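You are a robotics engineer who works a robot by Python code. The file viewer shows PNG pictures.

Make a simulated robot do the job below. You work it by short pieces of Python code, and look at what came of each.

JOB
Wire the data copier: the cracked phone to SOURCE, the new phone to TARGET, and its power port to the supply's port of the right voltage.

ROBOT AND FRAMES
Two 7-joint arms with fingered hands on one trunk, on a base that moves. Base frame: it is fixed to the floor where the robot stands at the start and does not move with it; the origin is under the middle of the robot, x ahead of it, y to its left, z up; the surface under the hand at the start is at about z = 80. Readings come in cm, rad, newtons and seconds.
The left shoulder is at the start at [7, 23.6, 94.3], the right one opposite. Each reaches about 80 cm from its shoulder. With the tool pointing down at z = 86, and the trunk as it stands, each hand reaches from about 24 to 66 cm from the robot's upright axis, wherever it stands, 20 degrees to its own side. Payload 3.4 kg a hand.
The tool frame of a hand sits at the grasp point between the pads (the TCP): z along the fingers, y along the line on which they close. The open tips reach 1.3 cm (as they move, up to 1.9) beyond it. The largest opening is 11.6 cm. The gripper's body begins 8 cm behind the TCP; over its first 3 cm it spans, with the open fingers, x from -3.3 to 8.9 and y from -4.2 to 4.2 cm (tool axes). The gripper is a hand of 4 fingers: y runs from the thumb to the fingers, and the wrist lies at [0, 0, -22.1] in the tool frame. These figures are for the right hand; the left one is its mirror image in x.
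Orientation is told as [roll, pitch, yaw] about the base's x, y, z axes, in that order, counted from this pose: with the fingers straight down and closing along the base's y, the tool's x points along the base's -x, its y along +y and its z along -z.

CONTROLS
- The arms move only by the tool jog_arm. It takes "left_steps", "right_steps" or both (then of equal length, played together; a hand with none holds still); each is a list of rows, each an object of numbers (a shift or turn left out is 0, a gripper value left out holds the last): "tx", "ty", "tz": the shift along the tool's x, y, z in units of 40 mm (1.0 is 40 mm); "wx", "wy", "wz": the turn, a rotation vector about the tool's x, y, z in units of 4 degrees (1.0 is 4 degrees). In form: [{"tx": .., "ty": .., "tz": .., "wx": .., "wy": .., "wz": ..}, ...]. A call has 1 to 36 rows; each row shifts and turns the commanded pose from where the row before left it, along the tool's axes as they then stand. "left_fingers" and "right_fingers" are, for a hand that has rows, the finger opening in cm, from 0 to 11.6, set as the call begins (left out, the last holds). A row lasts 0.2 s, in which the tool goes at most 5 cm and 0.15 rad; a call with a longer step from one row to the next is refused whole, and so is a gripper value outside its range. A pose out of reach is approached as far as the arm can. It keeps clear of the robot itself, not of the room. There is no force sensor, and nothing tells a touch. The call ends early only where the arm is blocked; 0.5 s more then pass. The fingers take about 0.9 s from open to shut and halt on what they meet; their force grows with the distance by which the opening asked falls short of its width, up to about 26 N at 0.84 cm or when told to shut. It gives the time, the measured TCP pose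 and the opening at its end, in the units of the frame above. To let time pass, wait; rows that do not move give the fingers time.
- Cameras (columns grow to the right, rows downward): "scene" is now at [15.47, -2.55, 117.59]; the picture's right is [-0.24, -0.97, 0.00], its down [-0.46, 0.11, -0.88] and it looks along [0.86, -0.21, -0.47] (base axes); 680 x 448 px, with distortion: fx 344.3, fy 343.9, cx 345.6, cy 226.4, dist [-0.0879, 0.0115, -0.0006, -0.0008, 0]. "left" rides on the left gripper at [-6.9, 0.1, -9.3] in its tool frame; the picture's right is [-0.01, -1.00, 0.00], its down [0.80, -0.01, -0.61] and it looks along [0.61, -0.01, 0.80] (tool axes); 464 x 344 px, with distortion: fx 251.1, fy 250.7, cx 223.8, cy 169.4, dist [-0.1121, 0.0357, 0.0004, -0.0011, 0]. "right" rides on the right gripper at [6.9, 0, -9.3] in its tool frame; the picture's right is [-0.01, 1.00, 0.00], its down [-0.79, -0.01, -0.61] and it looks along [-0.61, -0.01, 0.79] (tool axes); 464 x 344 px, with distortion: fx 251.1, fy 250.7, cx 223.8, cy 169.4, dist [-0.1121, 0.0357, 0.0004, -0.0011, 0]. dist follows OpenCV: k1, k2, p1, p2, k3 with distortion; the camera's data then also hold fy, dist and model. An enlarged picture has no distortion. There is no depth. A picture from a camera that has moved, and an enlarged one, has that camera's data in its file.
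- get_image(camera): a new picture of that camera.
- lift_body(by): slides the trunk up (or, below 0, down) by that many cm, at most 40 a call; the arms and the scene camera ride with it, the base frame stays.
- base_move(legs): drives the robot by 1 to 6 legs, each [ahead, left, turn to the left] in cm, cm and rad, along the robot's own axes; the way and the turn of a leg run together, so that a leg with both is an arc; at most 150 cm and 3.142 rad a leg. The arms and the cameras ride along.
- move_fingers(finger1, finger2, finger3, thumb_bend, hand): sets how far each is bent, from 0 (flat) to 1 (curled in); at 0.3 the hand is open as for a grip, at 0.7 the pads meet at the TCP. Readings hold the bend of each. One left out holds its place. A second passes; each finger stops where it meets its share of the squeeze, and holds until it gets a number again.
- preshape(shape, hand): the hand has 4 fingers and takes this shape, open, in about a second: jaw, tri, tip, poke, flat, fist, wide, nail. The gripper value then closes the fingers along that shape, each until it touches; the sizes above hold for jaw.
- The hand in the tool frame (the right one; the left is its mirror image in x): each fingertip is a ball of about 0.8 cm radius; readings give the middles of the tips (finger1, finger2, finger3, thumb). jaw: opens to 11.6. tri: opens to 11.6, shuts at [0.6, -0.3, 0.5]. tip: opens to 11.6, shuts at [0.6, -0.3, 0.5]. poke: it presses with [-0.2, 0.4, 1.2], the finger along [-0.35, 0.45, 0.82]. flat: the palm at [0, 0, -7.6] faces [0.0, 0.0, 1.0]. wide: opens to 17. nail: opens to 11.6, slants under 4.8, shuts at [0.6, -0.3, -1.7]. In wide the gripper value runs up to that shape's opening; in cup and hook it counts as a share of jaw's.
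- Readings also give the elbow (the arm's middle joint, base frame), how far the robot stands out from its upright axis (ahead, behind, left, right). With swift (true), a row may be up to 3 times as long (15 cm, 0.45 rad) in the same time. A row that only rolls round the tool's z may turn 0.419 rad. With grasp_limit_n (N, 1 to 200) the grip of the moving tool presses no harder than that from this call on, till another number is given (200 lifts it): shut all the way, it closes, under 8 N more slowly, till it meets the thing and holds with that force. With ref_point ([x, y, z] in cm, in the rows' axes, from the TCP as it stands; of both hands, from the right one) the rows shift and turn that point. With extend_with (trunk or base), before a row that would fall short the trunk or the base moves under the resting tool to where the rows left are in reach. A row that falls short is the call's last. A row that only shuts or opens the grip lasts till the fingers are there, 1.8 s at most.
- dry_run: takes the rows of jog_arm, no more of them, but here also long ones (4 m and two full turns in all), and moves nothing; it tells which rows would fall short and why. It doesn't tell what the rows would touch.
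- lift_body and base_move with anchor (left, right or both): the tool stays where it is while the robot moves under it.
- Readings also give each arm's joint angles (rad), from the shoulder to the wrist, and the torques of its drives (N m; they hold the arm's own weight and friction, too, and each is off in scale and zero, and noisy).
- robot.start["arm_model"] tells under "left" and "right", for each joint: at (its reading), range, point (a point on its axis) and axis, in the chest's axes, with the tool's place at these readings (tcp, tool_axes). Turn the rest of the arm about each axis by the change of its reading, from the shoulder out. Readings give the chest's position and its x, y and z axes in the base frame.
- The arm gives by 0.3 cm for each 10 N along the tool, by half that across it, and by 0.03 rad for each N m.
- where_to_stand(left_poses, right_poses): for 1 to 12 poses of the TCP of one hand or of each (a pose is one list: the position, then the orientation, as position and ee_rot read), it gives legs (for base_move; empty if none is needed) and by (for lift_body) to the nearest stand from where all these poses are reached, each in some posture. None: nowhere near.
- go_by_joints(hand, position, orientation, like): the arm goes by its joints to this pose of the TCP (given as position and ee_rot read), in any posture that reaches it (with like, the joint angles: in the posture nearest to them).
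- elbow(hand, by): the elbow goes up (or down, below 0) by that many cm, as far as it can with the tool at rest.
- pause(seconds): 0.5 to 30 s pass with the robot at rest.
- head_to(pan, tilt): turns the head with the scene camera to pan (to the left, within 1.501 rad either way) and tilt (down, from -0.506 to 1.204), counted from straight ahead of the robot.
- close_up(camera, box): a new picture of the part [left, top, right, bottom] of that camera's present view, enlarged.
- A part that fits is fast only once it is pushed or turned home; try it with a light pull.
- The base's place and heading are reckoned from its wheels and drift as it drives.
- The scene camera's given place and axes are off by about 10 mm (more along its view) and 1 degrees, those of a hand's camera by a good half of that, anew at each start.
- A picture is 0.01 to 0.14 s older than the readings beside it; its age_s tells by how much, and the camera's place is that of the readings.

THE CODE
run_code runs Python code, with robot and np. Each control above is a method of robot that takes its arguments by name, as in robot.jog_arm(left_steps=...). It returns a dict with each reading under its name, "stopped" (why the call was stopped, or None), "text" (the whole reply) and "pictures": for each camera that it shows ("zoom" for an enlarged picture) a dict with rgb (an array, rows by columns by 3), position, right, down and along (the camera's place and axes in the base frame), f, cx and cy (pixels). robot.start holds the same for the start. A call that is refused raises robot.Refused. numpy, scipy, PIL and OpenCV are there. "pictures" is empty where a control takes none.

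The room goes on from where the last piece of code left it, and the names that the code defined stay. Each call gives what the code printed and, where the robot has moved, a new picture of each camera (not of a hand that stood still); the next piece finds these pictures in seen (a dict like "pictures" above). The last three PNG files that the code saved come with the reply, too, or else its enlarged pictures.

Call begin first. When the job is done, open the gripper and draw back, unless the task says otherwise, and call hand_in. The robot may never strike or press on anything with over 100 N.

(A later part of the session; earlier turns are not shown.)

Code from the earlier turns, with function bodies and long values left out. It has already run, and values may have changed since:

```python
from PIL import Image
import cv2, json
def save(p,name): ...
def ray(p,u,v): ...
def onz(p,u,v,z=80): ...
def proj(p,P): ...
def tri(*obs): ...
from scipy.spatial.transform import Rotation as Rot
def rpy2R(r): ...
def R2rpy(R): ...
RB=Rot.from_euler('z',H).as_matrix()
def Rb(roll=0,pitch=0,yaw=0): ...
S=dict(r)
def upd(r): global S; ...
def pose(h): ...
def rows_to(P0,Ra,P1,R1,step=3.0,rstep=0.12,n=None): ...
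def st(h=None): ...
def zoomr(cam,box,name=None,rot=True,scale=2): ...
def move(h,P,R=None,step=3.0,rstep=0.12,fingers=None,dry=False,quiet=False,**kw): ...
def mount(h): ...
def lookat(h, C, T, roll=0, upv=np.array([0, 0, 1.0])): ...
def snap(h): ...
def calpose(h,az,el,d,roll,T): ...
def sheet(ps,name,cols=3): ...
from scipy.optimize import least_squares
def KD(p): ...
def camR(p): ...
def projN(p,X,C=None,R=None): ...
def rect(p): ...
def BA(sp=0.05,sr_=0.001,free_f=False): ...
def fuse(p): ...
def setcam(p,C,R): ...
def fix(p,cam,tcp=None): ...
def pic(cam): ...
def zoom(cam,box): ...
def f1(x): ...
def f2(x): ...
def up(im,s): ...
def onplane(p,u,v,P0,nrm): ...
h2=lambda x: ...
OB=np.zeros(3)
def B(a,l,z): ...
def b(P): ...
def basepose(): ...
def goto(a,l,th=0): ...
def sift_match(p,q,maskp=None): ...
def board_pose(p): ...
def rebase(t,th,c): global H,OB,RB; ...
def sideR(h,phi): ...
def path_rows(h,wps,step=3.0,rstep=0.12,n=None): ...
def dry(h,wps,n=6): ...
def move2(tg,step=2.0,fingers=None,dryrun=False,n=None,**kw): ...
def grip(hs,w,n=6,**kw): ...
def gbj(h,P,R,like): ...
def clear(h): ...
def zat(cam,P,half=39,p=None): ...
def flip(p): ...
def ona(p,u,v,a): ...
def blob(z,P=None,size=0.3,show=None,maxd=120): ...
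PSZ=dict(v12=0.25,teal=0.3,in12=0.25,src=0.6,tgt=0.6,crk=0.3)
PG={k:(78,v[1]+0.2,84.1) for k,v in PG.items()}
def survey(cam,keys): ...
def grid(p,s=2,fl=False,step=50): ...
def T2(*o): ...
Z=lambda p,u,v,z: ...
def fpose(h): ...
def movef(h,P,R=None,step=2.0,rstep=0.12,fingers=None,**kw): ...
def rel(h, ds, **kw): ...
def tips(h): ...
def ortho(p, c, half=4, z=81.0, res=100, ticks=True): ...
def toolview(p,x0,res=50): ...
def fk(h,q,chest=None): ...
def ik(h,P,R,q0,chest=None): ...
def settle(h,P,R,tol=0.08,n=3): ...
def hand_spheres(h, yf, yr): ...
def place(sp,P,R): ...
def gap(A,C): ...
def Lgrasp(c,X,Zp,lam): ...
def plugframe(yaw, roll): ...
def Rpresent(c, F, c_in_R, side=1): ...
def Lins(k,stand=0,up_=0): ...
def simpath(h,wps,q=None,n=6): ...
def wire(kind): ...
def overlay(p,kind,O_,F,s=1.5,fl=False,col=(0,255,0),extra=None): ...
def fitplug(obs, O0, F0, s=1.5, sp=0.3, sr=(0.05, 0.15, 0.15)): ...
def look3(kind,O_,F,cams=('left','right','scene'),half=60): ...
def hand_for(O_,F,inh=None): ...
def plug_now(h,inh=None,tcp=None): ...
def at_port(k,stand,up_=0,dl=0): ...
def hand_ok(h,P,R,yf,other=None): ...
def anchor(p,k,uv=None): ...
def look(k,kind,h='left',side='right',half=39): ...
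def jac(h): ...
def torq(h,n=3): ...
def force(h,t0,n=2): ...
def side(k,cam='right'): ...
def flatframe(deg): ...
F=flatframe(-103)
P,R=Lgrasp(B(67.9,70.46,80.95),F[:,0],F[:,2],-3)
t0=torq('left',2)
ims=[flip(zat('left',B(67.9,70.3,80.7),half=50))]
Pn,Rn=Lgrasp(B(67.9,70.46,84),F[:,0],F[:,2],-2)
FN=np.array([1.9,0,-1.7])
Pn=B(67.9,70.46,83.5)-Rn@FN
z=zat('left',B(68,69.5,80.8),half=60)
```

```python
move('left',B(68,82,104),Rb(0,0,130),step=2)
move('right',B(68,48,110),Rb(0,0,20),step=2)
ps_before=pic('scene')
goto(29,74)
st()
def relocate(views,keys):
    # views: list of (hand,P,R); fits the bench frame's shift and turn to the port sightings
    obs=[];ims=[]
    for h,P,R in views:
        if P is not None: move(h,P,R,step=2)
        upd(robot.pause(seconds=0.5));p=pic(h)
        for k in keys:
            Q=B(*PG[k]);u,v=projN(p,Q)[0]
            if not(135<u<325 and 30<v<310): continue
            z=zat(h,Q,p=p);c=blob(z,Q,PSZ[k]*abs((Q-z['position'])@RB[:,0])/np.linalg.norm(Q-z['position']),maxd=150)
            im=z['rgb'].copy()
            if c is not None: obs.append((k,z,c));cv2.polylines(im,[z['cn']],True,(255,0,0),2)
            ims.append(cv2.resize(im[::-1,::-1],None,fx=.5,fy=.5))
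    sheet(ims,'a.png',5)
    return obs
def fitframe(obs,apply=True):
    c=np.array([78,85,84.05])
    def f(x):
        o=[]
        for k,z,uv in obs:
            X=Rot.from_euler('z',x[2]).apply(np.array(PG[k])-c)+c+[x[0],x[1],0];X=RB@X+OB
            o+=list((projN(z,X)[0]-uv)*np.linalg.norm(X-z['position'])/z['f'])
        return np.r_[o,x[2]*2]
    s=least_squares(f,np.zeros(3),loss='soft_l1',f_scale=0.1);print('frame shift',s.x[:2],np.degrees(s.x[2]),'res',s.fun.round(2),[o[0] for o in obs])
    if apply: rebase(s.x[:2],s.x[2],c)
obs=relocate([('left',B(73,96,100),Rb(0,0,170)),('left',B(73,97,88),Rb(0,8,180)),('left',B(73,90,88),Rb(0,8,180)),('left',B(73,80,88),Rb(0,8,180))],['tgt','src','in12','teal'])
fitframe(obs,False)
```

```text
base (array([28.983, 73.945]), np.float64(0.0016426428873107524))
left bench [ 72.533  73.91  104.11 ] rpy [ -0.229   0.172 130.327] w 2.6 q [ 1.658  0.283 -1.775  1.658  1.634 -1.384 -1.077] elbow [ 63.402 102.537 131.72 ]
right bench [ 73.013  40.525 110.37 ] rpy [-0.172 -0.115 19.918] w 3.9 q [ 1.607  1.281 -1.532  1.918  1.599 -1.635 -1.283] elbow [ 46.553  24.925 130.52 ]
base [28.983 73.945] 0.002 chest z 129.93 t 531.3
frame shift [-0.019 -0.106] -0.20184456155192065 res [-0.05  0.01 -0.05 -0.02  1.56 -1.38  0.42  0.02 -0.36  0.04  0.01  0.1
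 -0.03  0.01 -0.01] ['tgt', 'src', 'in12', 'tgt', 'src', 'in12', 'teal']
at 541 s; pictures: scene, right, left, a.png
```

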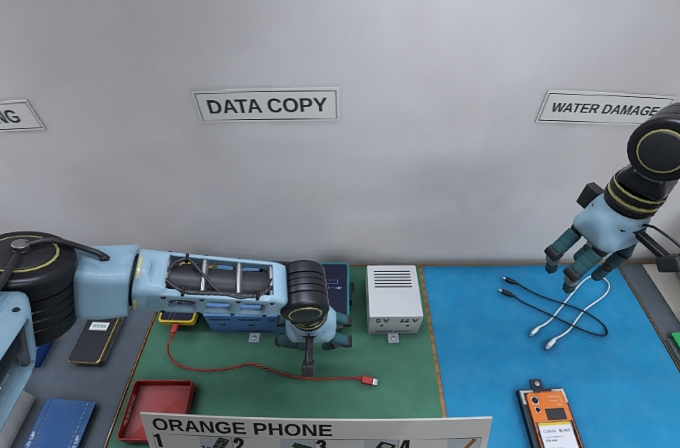

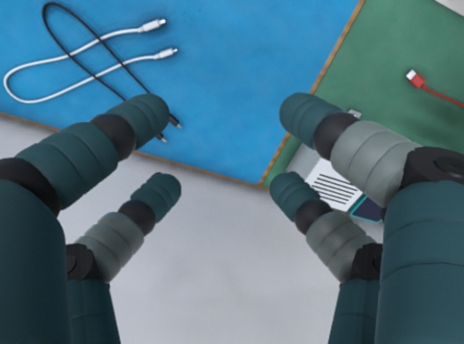

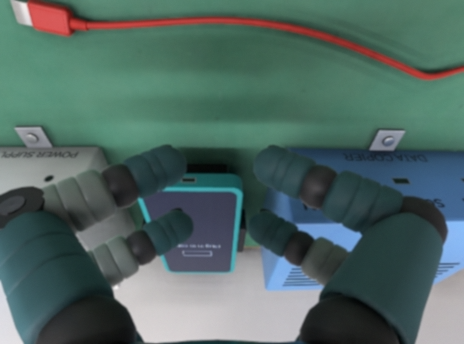

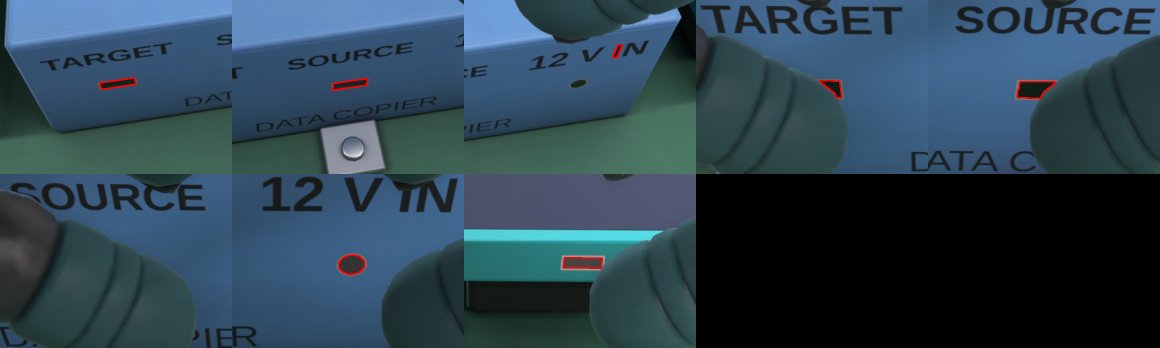

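```python
fitframe([obs[i] for i in (0,1,5,6)])
F=flatframe(-103);_,Rn=Lgrasp(B(0,0,0),F[:,0],F[:,2],-2)
move('left',B(70,76,92),Rb(0,0,130),step=2)
Pn=B(68.15,70.75,83.0)-Rn@FN
move('left',Pn,Rn,step=1.5);settle('left',Pn,Rn,n=1);print(clear('left'))
z=zat('left',B(68,69.9,80.8),half=60)
Image.fromarray(ortho(z,(68,70),3,80.7)).save('a.png')
st('left')
simpath('left',[(Pn-[0,0,2.1],Rn)])
```

```text
frame shift [-0.054 -0.074] -0.33606905540550785 res [-0.02  0.   -0.02 -0.03  0.04  0.08  0.   -0.02 -0.01] ['tgt', 'src', 'in12', 'teal']
left err [ 0.029  0.08  -0.064] [-0.092  0.009  0.107]
12.1
left bench [68.682 72.715 81.32 ] rpy [-0.057 -1.948 77.092] w 2.6 q [ 1.264  0.061 -2.084  1.344  1.333 -1.031 -1.932] elbow [ 61.841  96.693 120.27 ]
base [29.102 73.732] 0.008 chest z 129.96 t 547.9
left [68.6 72.7 79.3] q [ 1.21  0.03 -2.1   1.26  1.33 -1.   -1.96] err 0.0 board 11.2 elbow [ 61.  96. 119.]
at 548 s; pictures: scene, left, a.png
```

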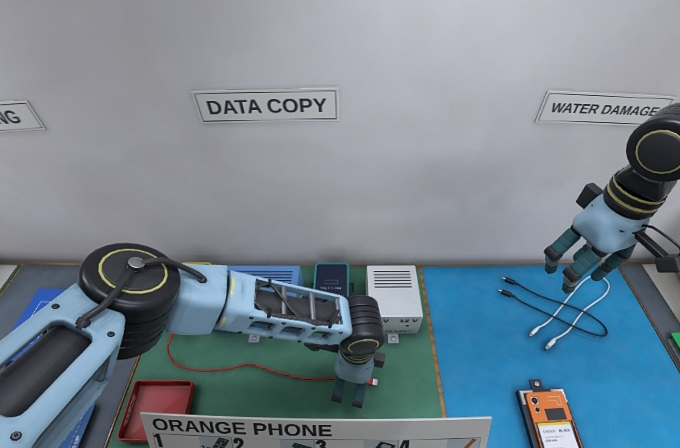

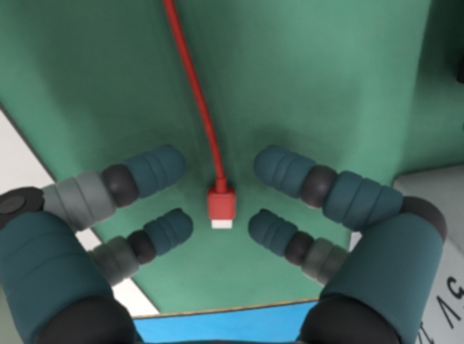

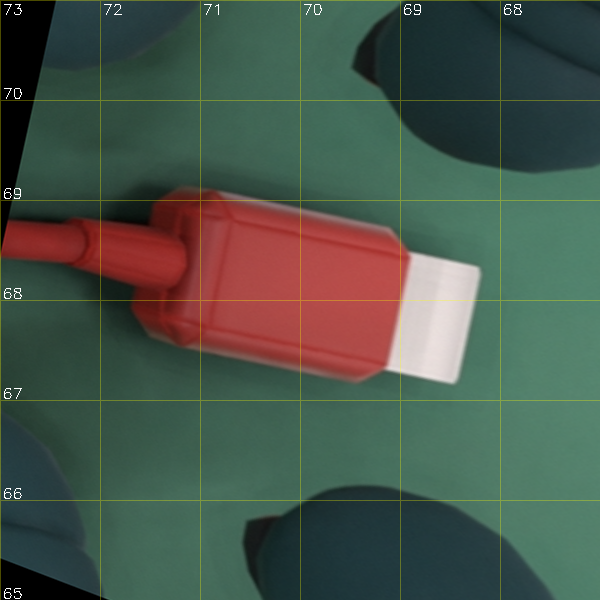

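```python
F=flatframe(-102);_,Rn=Lgrasp(B(0,0,0),F[:,0],F[:,2],-2)
Pn=B(68.2,70.55,81.7)-Rn@FN
movef('left',Pn,Rn,step=0.4);settle('left',Pn,Rn,n=2)
t0=torq('left',2)
for i in range(7):
    rel('left',[(0,0,-0.075)]*2);F_=force('left',t0);print(tips('left')[1:3].ravel())
    if F_[2]<-2.5: break
ims=[flip(zat('left',B(68.1,70.3,80.7),half=60))]
grip('left',0,n=8,grasp_limit_n=5);force('left',t0)
ims.append(flip(zat('left',B(68.1,70.3,80.7),half=60)))
rel('left',[(0,0,0.4)]*3);upd(robot.pause(seconds=1))
ims.append(flip(zat('left',B(68.1,70.3,81.8),half=60)))
sheet([up(i,1.3) for i in ims],'a.png',3)
print(S['left_fingertips'])
```

```text
left err [0.083 0.079 0.026] [ 0.152 -0.134 -0.359]
push N [0.1 0.2 0.9] dtau [ 0.29  0.21  0.26  0.09 -0.1  -0.04  0.08]
[66.048 71.132 81.474 70.193 70.286 81.586]
push N [0.2 0.1 0.1] dtau [ 0.08  0.25  0.12 -0.09 -0.04 -0.01  0.02]
[66.131 71.134 81.453 70.277 70.289 81.56 ]
push N [ 0.5  0.1 -0.3] dtau [ 0.22  0.18 -0.1  -0.26 -0.06  0.02  0.02]
[66.141 71.072 81.274 70.286 70.23  81.384]
push N [ 0.7  0.3 -0. ] dtau [ 0.48  0.27 -0.21 -0.43 -0.04 -0.02  0.03]
[66.106 71.134 81.058 70.251 70.291 81.166]
push N [-0.1  0.1  0.7] dtau [ 0.31  0.14 -0.02  0.21 -0.03  0.    0.06]
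[66.236 71.068 80.847 70.381 70.224 80.955]
push N [ 0.5  0.3 -1.6] dtau [-0.16  0.76 -0.48 -0.14 -0.11  0.01  0.06]
[66.204 71.213 80.869 70.191 70.347 80.881]
push N [-0.  -1.4 -3. ] dtau [-0.84 -0.6  -0.48  0.21  0.04  0.33  0.05]
[66.226 71.197 80.863 70.213 70.331 80.878]
left width 0.0 [[-1.94, 0.85, -1.56], [1.9, 1.45, -1.81], [1.93, -1.39, -1.75], [-1.94, -0.36, -1.54]] [0.75, 0.71, 0.71, 0.58]
push N [ 0.1  0.4 -2.4] dtau [-0.55  0.6  -0.83 -0.2   0.06  0.    0.02]
[[-1.94, 0.85, -1.56], [1.9, 1.45, -1.81], [1.93, -1.39, -1.75], [-1.94, -0.36, -1.54]]
at 570 s; pictures: scene, left, a.png
```

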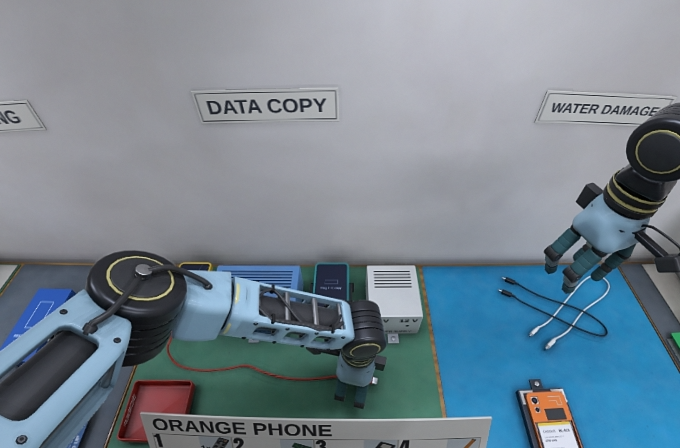

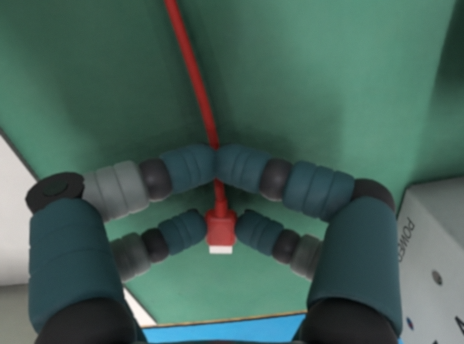

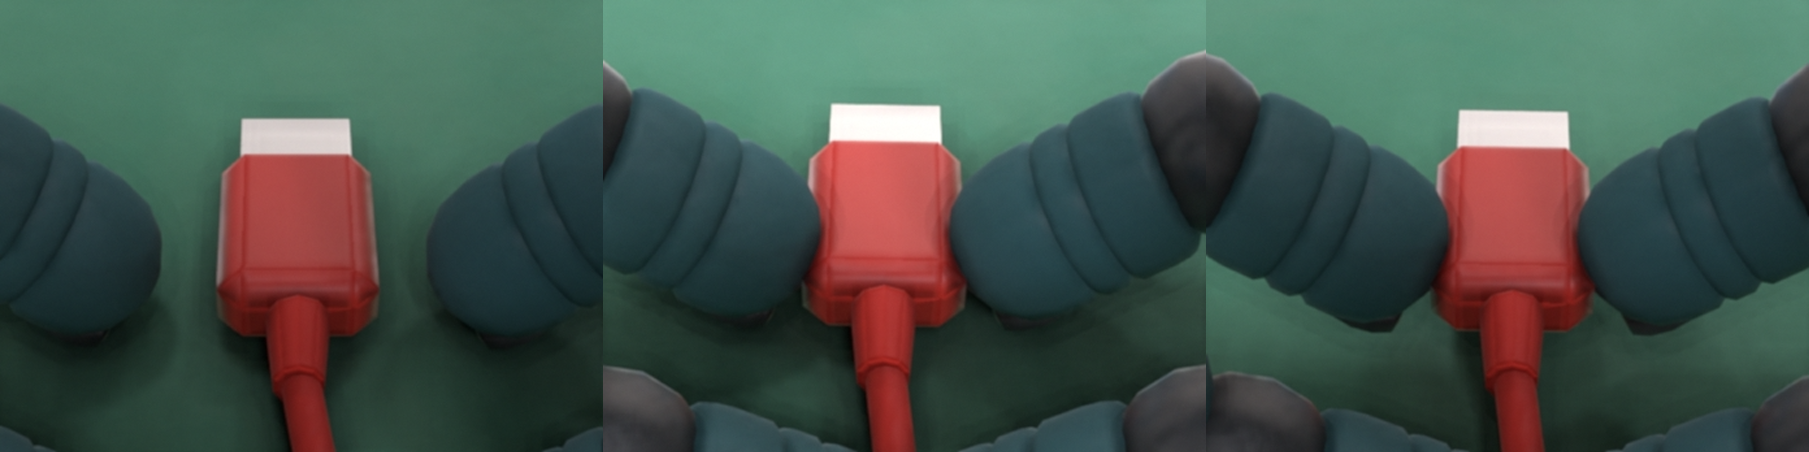

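```python
def redpos(box=(182,200,262,260)):
    z=zoom('left',box);im=z['rgb'].astype(int)
    m=(im[...,0]>im[...,1]+50)&(im[...,0]>im[...,2]+50)
    col=m[:,200:260];ys=np.where(col.mean(1)>0.5)[0]
    return z,ys.max()
for i in range(4):
    z,y=redpos();print(S['clock'],y);upd(robot.pause(seconds=2))
print(S['left_fingertips'])
Tg=B(68.2,70.5,81.7)
Lsp=place(hand_spheres('left',3,3),*pose('left'))
P,R=lookat('right',B(70,46,89),Tg);print(b(P),hand_ok('right',P,R,2.8,Lsp))
wR=[(P+RB@[0,-4,10],R),(P,R)];simpath('right',wR);dry('right',wR)
```

```text
570.2 265
572.2 265
574.2 265
576.2 265
[[-1.94, 0.85, -1.56], [1.9, 1.45, -1.81], [1.93, -1.39, -1.75], [-1.94, -0.36, -1.54]]
[69.31  55.282 85.896] {'table': 3.4, 'supply': 4.2, 'fix': 5.2}
right [69.3 51.3 95.9] q [ 1.2   1.29 -1.66  1.84  2.02 -0.95 -2.96] err 0.0 board 18.6 elbow [ 46.  25. 126.]
right [69.3 55.3 85.9] q [ 0.9   1.05 -1.55  1.64  1.91 -0.79 -3.  ] err 0.0 board 18.9 elbow [ 49.  28. 120.]
right every row is in reach
at 578 s; pictures: scene, 914_zoom.png, 916_zoom.png, 918_zoom.png
```

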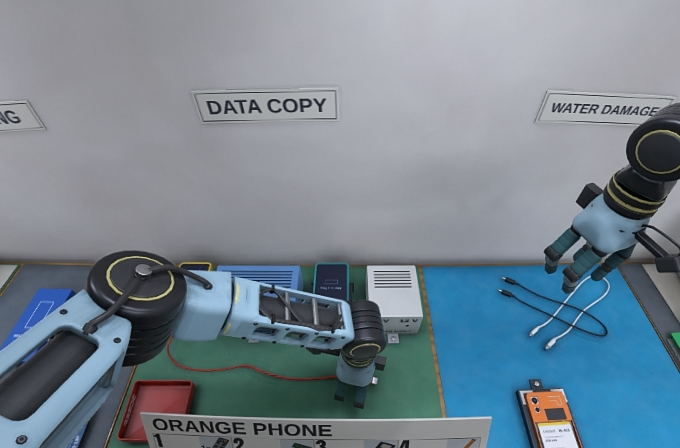

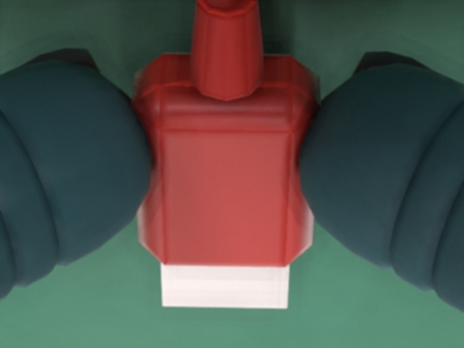

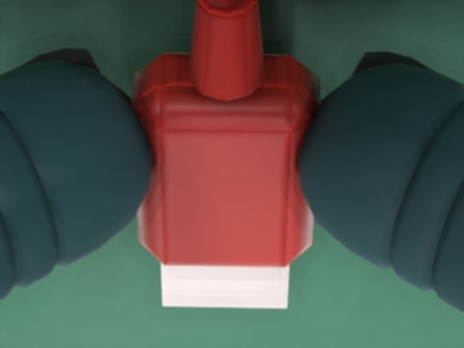

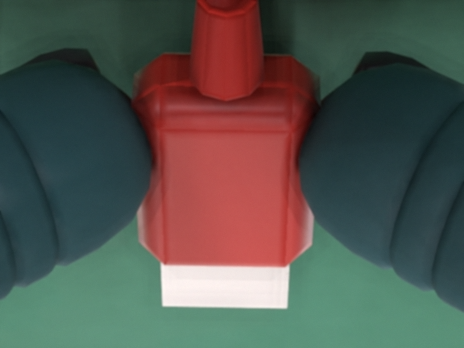

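```python
for P_,R_ in wR: move('right',P_,R_,step=2)
upd(robot.pause(seconds=0.5))
P,R=fpose('left');c=P+R@np.array([1.9,0,-1.7])
z1=zat('right',c,half=39);l1,y=redpos();print(y)
r=upd(robot.jog_arm(left_steps=[{'tx':0}]*6,grasp_limit_n=200));print(r['left_fingertips'],r['left_gripper_width'])
z2=zat('right',c,half=39);l2=zoom('left',(182,200,262,260))
sheet([up(flip(x),1.5) for x in (z1,z2,l1,l2)],'a.png',2)
```

```text
266
[[-1.87, 0.74, -1.73], [1.94, 1.36, -1.87], [1.87, -1.36, -1.87], [-1.87, -0.38, -1.67]] 0.0
at 585 s; pictures: scene, right, a.png
```

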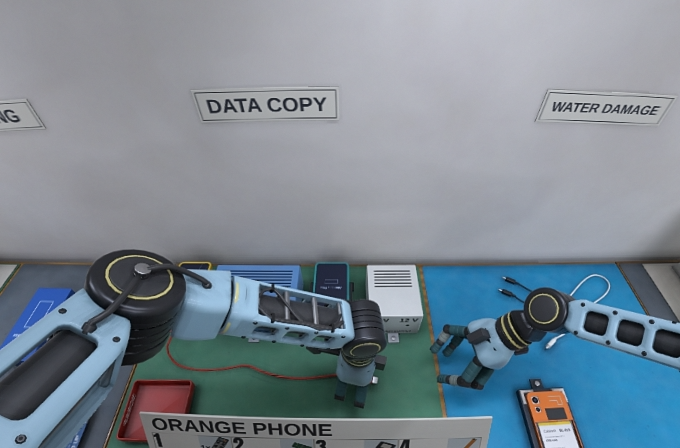

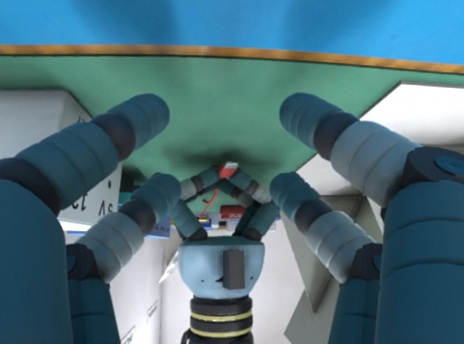

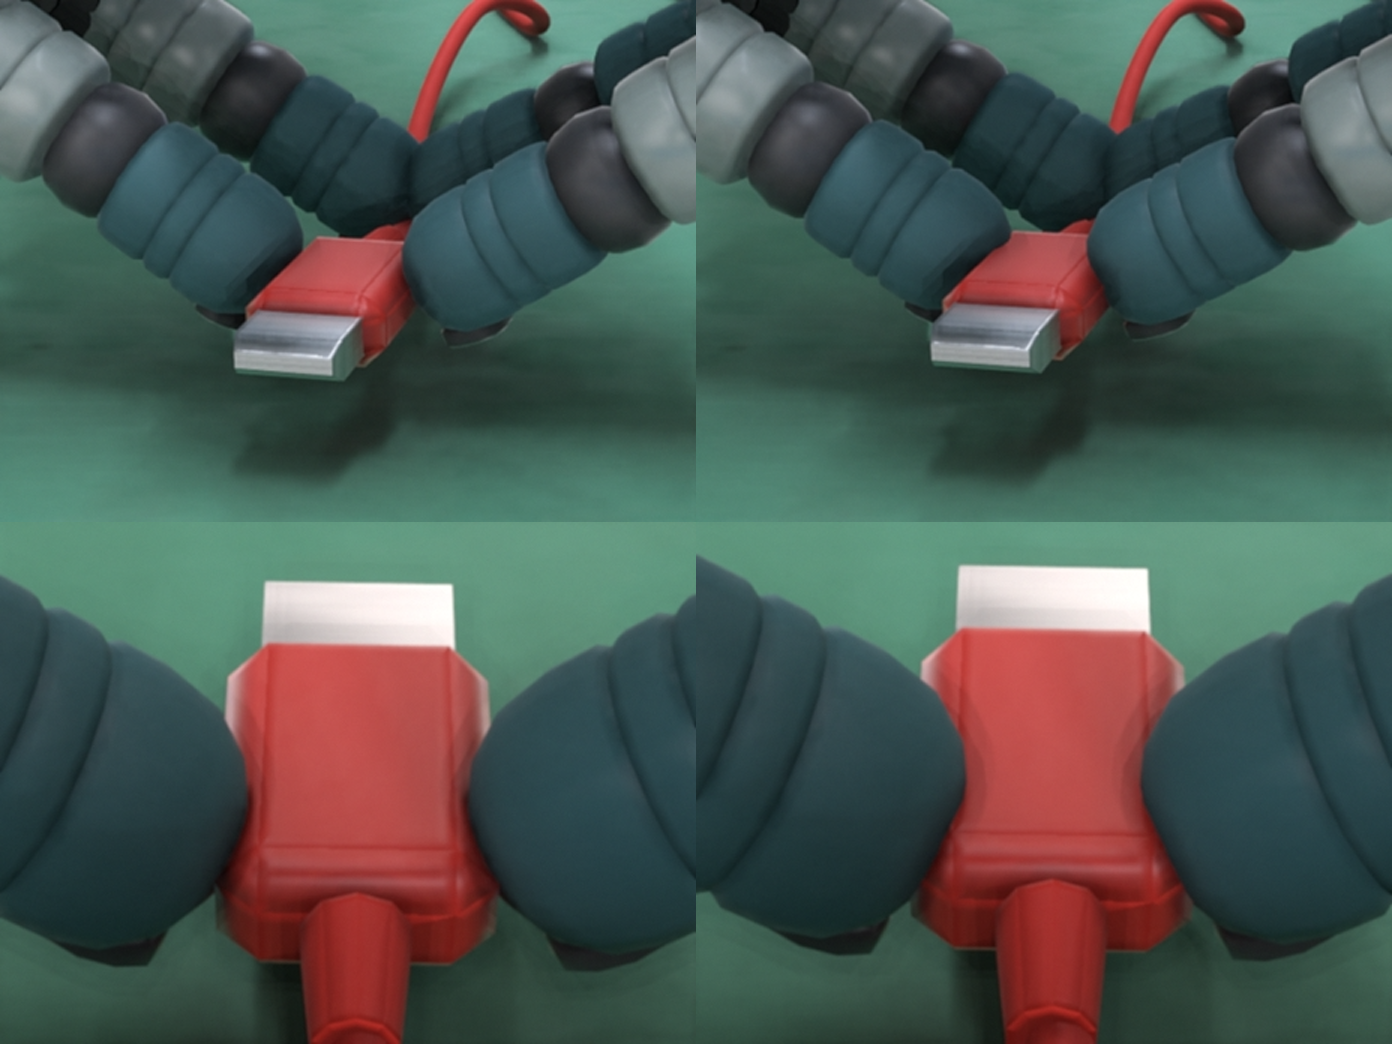

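```python
def unflip(p,u,v,s=1.5):
    h_,w_=p['rgb'].shape[:2];return (w_*s-1-u,h_*s-1-v)
INH=(np.array([3.3,0.0,-1.55]),np.diag([1.,-1,-1]))
O0,F0=plug_now('left',tcp=l2['tcp'])
ob=[(z2,(.95,0,0),284,355),(z2,(0,.6,.225),1059-696,311),(z2,(0,-.6,.225),945-696,307),(z2,(-2.0,0,.4),353,233),(l2,(.75,.6,.225),959-696,44),(l2,(.75,-.6,.225),1148-696,47),(l2,(-2.0,0,.4),351.5,310.5)]
O1,F1=fitplug([(p,m,*unflip(p,u,v)) for p,m,u,v in ob],O0,F0,sr=(.1,.15,.15))
PLc,RLc=l2['tcp'];INH=(RLc.T@(O1-PLc),RLc.T@F1);print(INH)
upd(robot.pause(seconds=3))
l3=zoom('left',(182,200,262,260))
sheet([overlay(z2,'A',O1,F1,fl=True),overlay(l3,'A',*plug_now('left',tcp=l3['tcp']),fl=True)],'a.png',2)
print(np.degrees(R2rpy(RB.T@at_port('src',0)[1])),b(at_port('src',0)[0]))
```

```text
fit shift [ 0.173  0.054 -0.089] turn [1.068 0.582 0.602] res cm [-0.01 -0.02 -0.    0.01 -0.09  0.03 -0.07 -0.05 -0.03  0.   -0.03  0.
 -0.09  0.05]
(array([ 3.473, -0.054, -1.461]), array([[ 1.   , -0.01 ,  0.01 ],
       [-0.011, -1.   ,  0.019],
       [ 0.01 , -0.019, -1.   ]]))
[  1.065   0.588 179.404] [74.571 94.225 82.555]
at 589 s; pictures: scene, a.png
```

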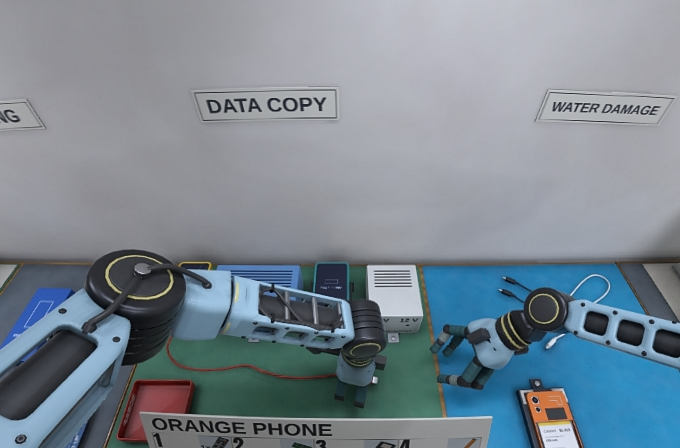

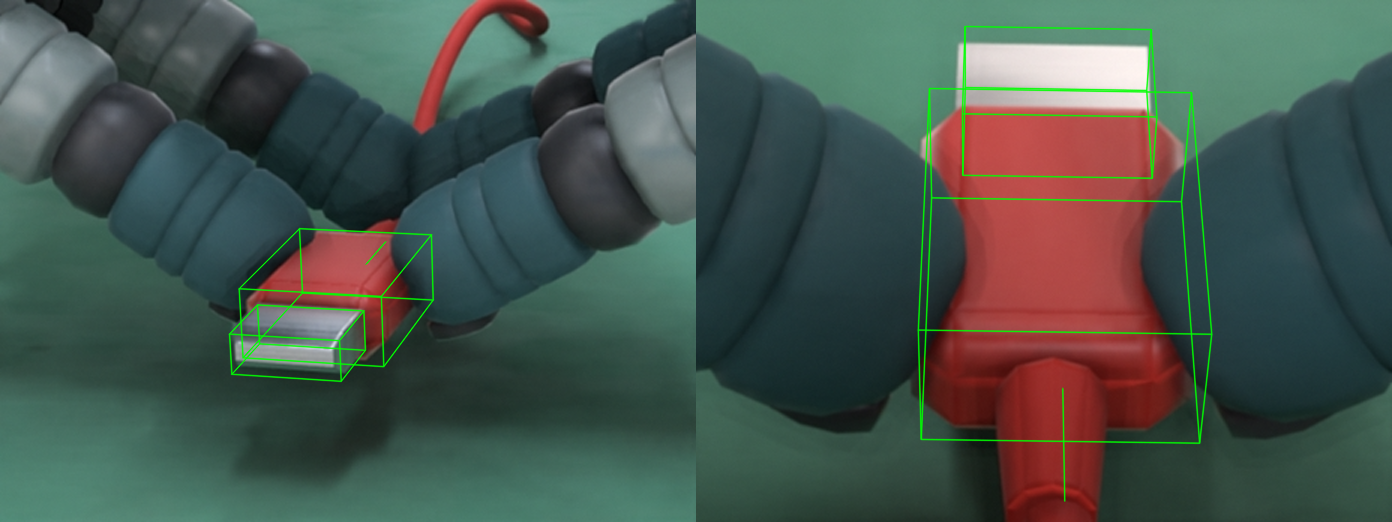

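```python
ims=[]
for P,R in [hand_for(B(69,72,86),flatframe(-95)),hand_for(B(71,80,88),flatframe(-55)),hand_for(B(73.5,89,88),flatframe(-15)),at_port('src',3,2),at_port('src',2.5,0)]:
    move('left',P,R,step=1.5,rstep=0.08);ims.append(cv2.resize(zoom('scene',[90,230,440,448])['rgb'],None,fx=.8,fy=.8))
sheet(ims,'c.png',3)
Tg=B(76,94.3,84)
Lsp=place(hand_spheres('left',3.5,3.5),*pose('left'))
PRv,RRv=lookat('right',B(73,68,94),Tg);print(b(PRv),hand_ok('right',PRv,RRv,2.8,Lsp))
move('right',B(69,60,97),RRv,step=2);move('right',PRv,RRv,step=2);print(clear('right'),clear('left'))
zr,zl,Op,Fp=look('src','A')
```

```text
[74.019 77.001 90.231] {'supply': 3.8, 'teal': 3.1}
14.4 13.1
model: front-port [-2.488 -0.013 -0.3  ] rpy [-0.042  0.23   0.39 ]
at 612 s; pictures: scene, right, left, c.png, a.png, b.png
```

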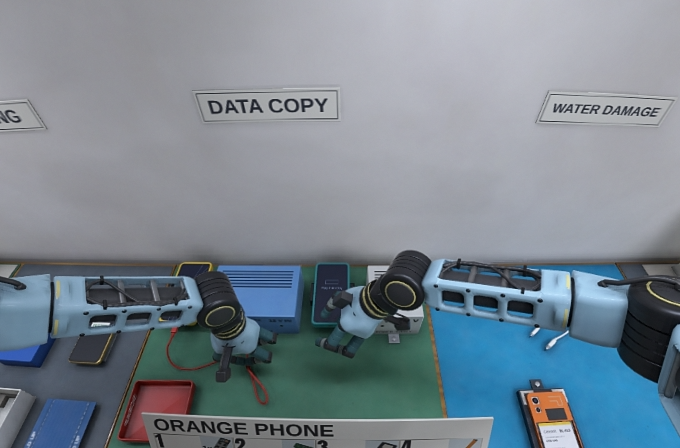

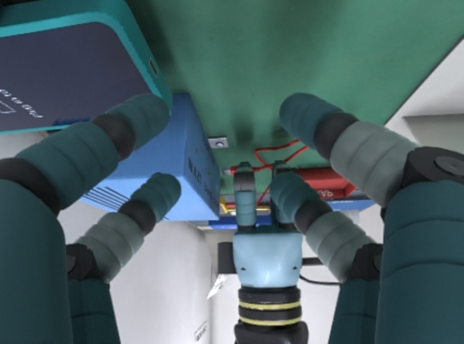

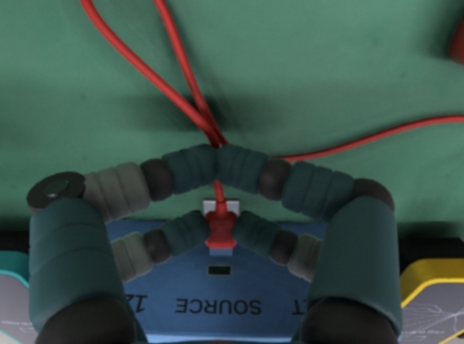

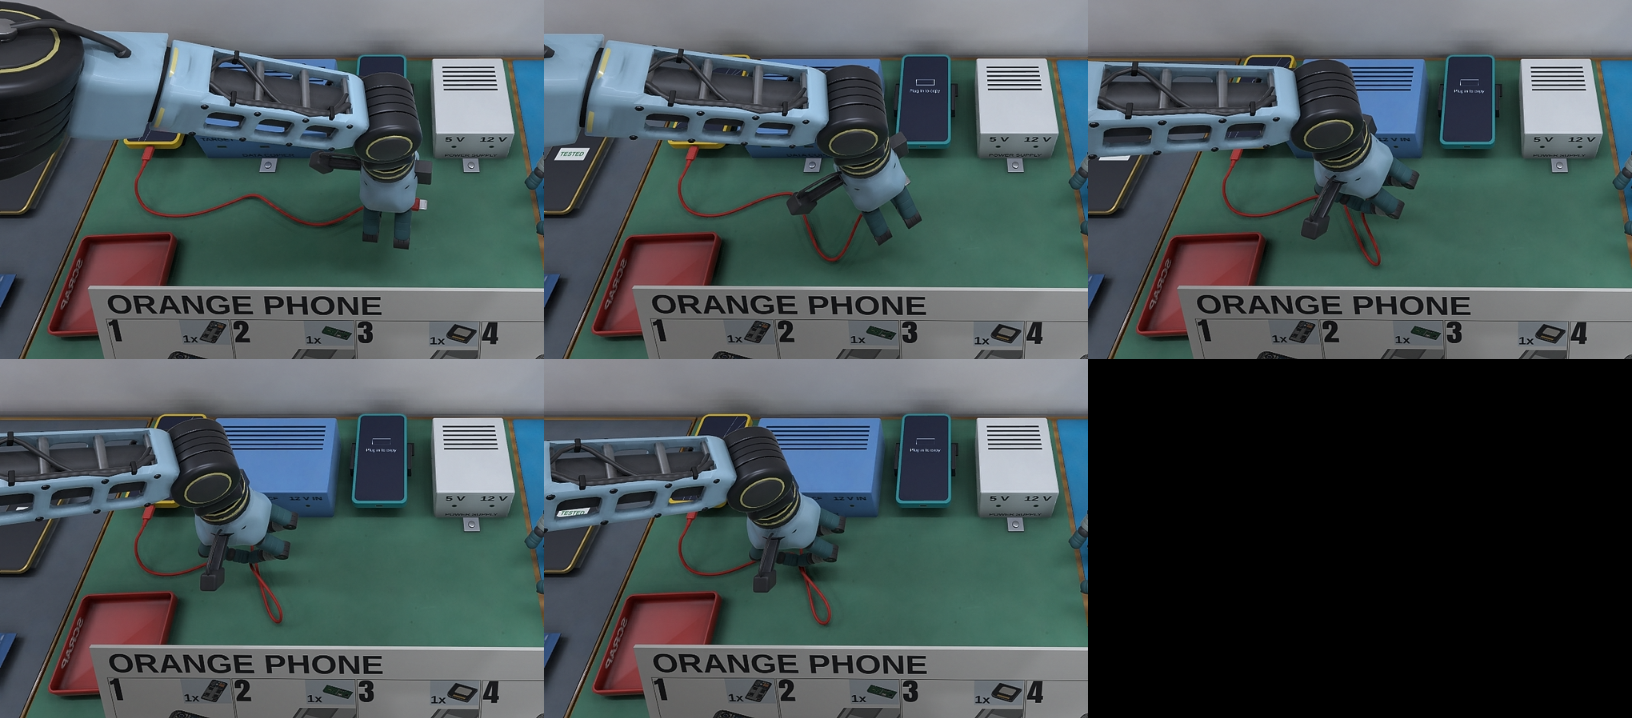

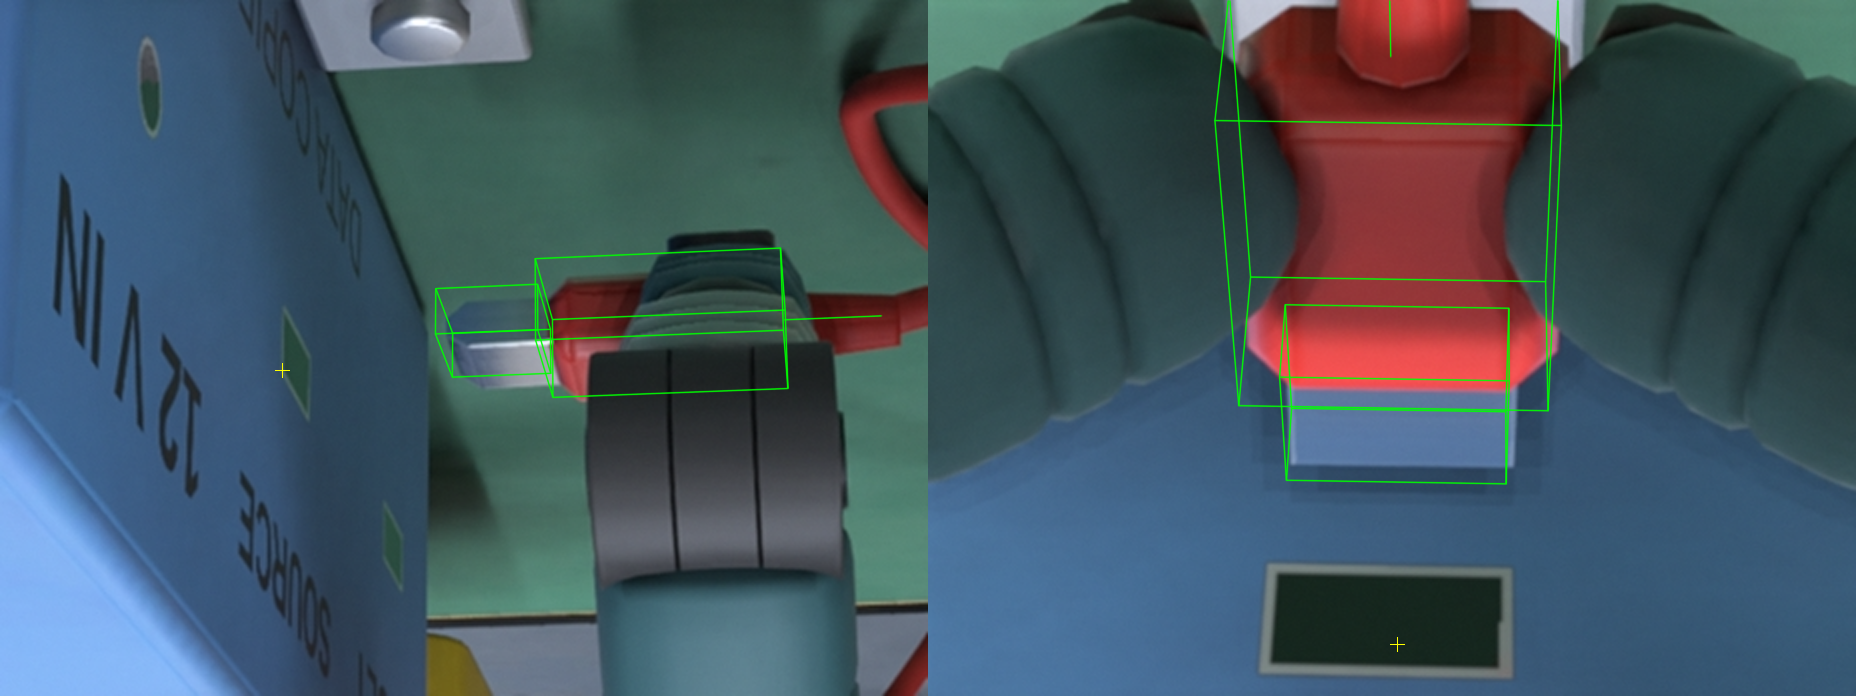

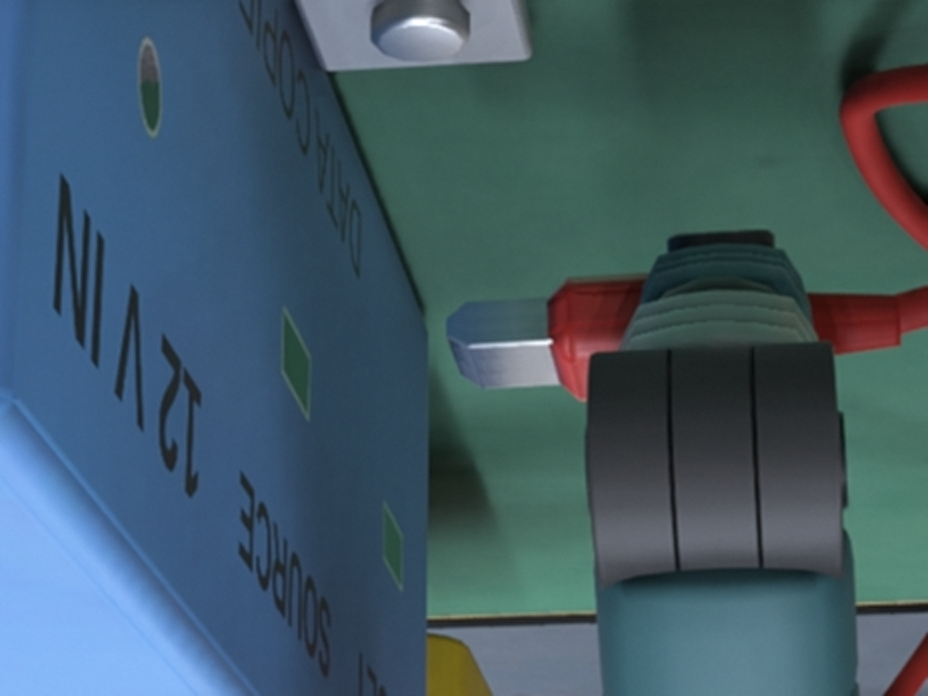

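```python
X,e=tri((zr,h2(296),h2(364)),(zl,h2(458),h2(621)));print(b(X),e)
PGs=dict(PG)
PG['src']=(77.92,94.24,84.03)
za=anchor(zr,'src',(h2(296),h2(364)));la=anchor(zl,'src',(h2(458),h2(621)))
O1,F1=fitplug([(za,(.95,0,0),454,346),(za,(0,0,0),553,342),(za,(-3.2,0,0),900,321),(la,(.75,-.6,.225),364,464),(la,(.75,.6,.225),585,467),(la,(-2.0,0,.4),477,143)],Op,Fp,s=2,sr=(.02,.1,.1))
print('front-port',b(O1)-PG['src'],Rot.from_matrix(RB.T@F1).as_euler('xyz',degrees=True))
PLc,RLc=zl['tcp'];PLc=PLc+la['shift'];INH=(RLc.T@(O1-PLc),RLc.T@F1);print(INH)
P,R=at_port('src',1.7);movef('left',P,R,step=0.4);settle('left',P,R,n=2)
P,R=at_port('src',1.2);movef('left',P,R,step=0.2);settle('left',P,R,n=1,tol=0.06)
zr,zl,Op,Fp=look('src','A')
```

```text
[77.886 94.206 84.003] [0.01, 0.01]
right anchor shift [0.022 0.005 0.024]
left anchor shift [0.027 0.037 0.046]
fit shift [-0.075  0.087  0.119] turn [-0.11  -1.495 -0.782] res cm [ 0.01  0.01  0.02 -0.01 -0.03 -0.   -0.01 -0.01  0.01 -0.   -0.    0.01]
front-port [-2.453  0.104 -0.161] [-0.145 -1.266 -0.389]
(array([ 3.371, -0.102, -1.535]), array([[ 1.   ,  0.003, -0.016],
       [ 0.004, -1.   ,  0.017],
       [-0.016, -0.017, -1.   ]]))
left err [0.098 0.014 0.047] [-0.106 -0.101  0.241]
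left err [-0.01   0.03  -0.071] [-0.107  0.016 -0.277]
model: front-port [-1.239  0.023 -0.04 ] rpy [ 0.379  0.109 -0.292]
at 627 s; pictures: scene, left, a.png, b.png
```

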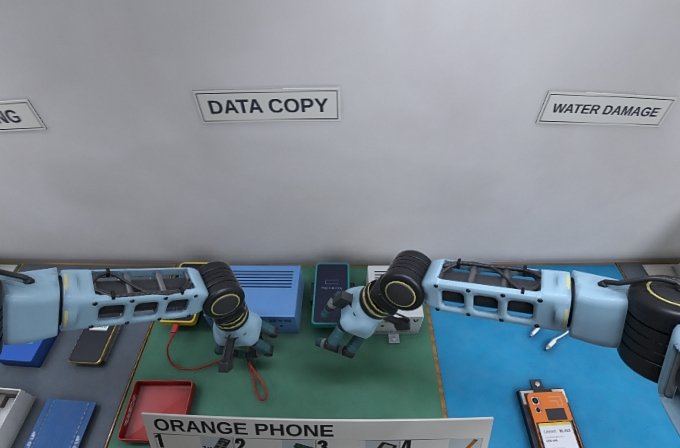

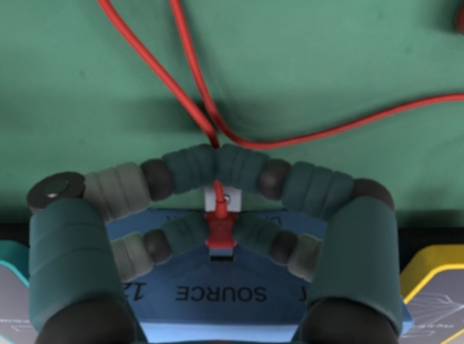

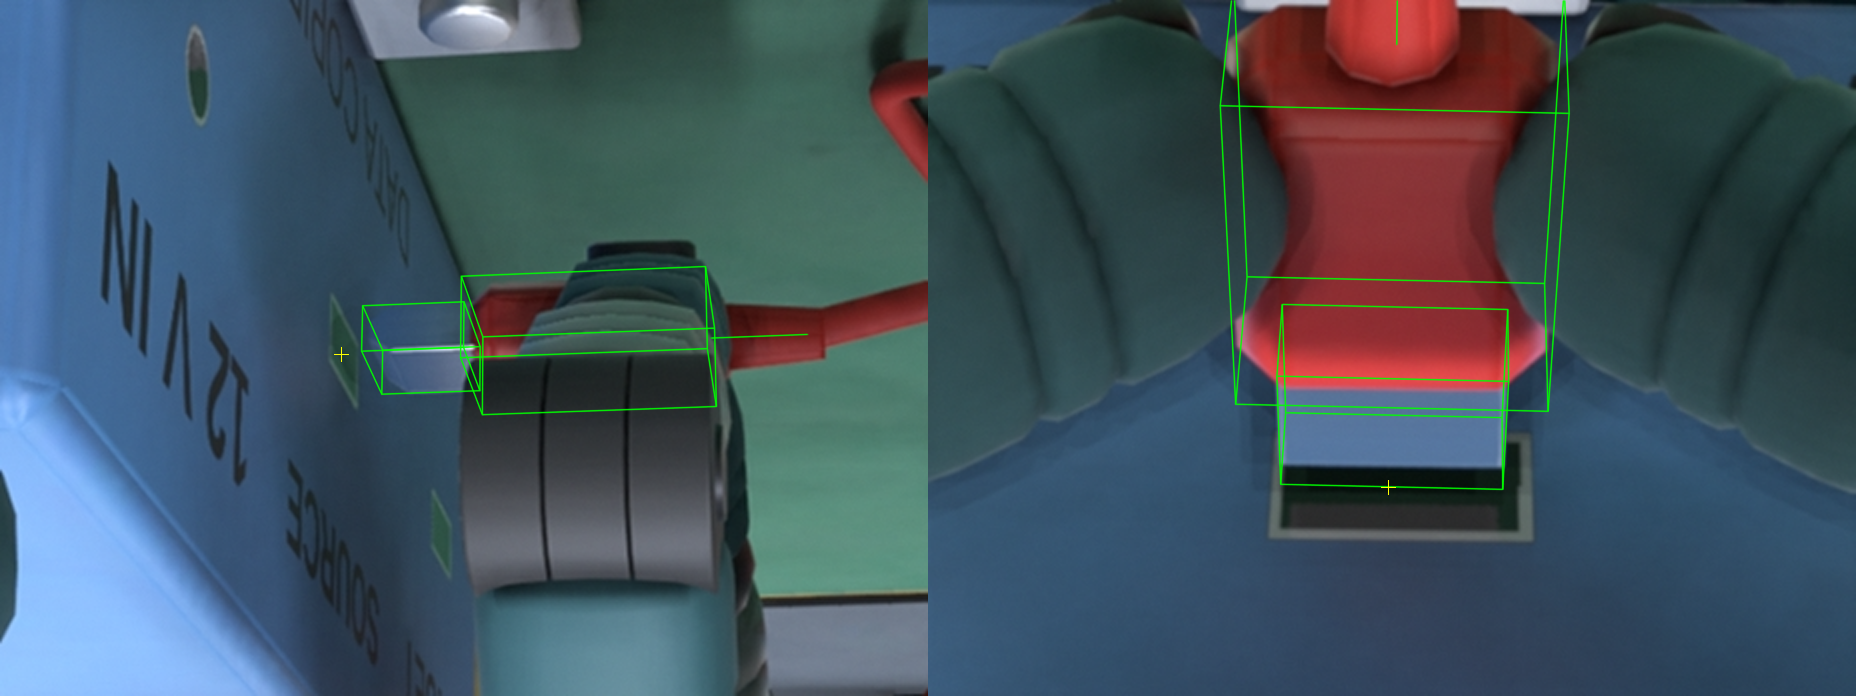

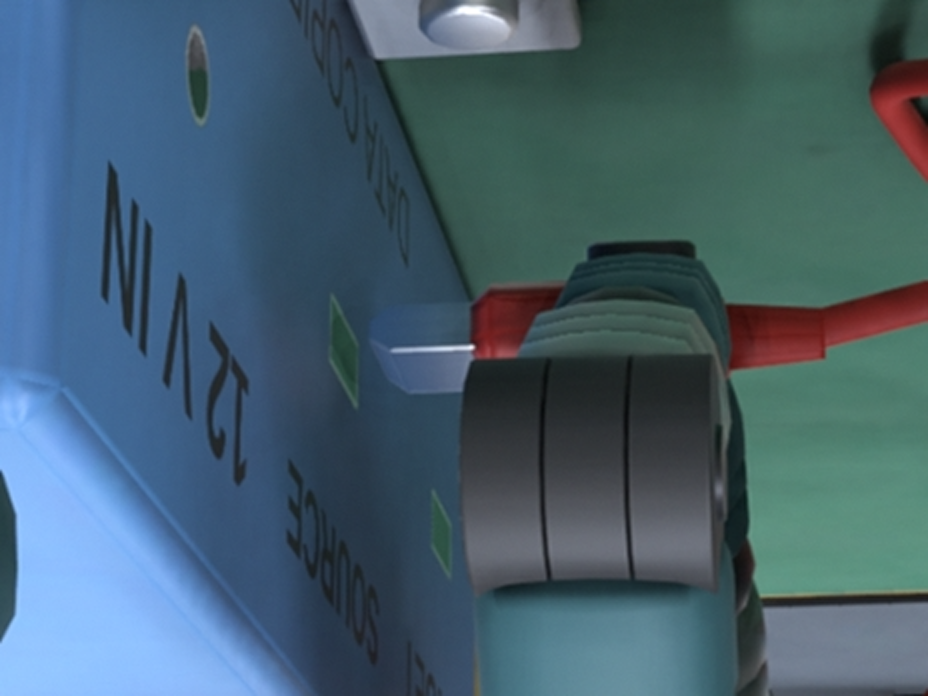

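```python
t0=torq('left',3)
ims=[]
rel('left',[(0.05,0.045,0.02)])
for i in range(3):
    rel('left',[(0.1,0,0)]*2+[(0.05,0,0)]);F_=force('left',t0);print(b(plug_now('left')[0])-PG['src'])
    ims+=[side('src'),zoom('left',(182,205,262,275))]
    if F_[0]>7: break
sheet([i['rgb'] for i in ims[0::2]]+[i['rgb'] for i in ims[1::2]],'a.png',len(ims)//2)
```

```text
push N [ 0.4 -0.1 -0.7] dtau [-0.04 -0.01 -0.02 -0.27  0.02  0.08  0.03]
[-0.948  0.122 -0.006]
push N [ 2.1  0.5 -0.9] dtau [ 0.85 -0.18  0.12 -1.05 -0.28  0.14  0.02]
[-0.803 -0.009 -0.059]
push N [ 5.3  0.6 -2.9] dtau [ 1.36  0.08  0.82 -2.1  -0.76  0.5   0.02]
[-0.558 -0.003  0.08 ]
at 641 s; pictures: scene, left, a.png
```

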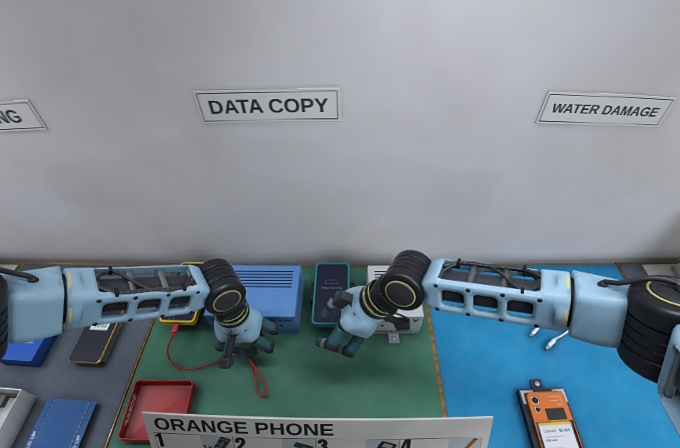

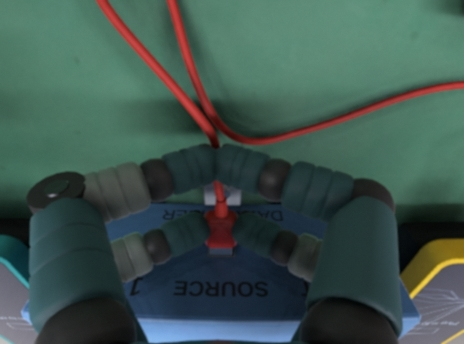

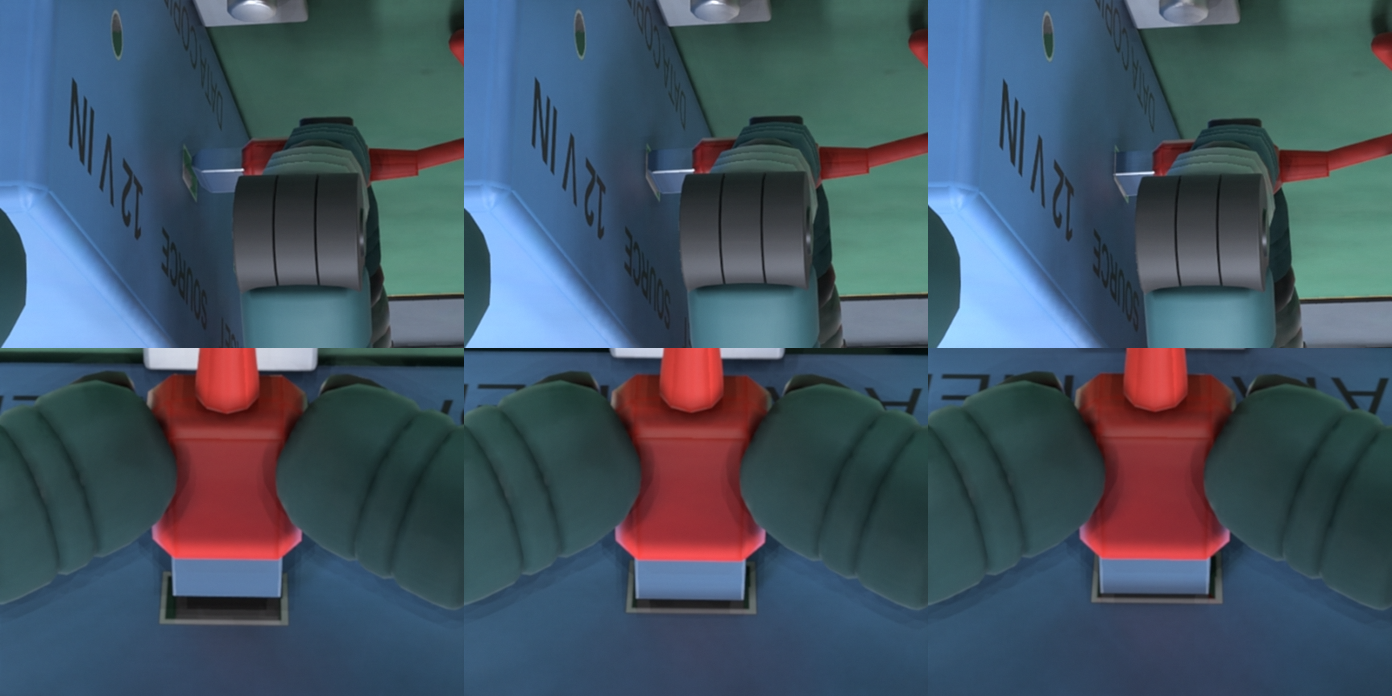

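```python
ims=[]
for i in range(4):
    rel('left',[(0.1,0,0.01)]*2+[(0.05,0,0)]);F_=force('left',t0);d=b(plug_now('left')[0])-PG['src'];print(d)
    ims+=[side('src'),zoom('left',(182,205,262,275))]
    if F_[0]>10: break
sheet([i['rgb'] for i in ims[0::2]]+[i['rgb'] for i in ims[1::2]],'a.png',len(ims)//2)
```

```text
push N [ 6.7  0.9 -2.6] dtau [ 2.13  0.27  1.28 -2.49 -1.03  0.64  0.04]
[-0.475  0.106 -0.059]
push N [10.5  1.  -3.8] dtau [ 3.27  0.33  2.39 -3.57 -1.67  1.1   0.01]
[-0.291  0.041  0.094]
at 645 s; pictures: scene, a.png
```

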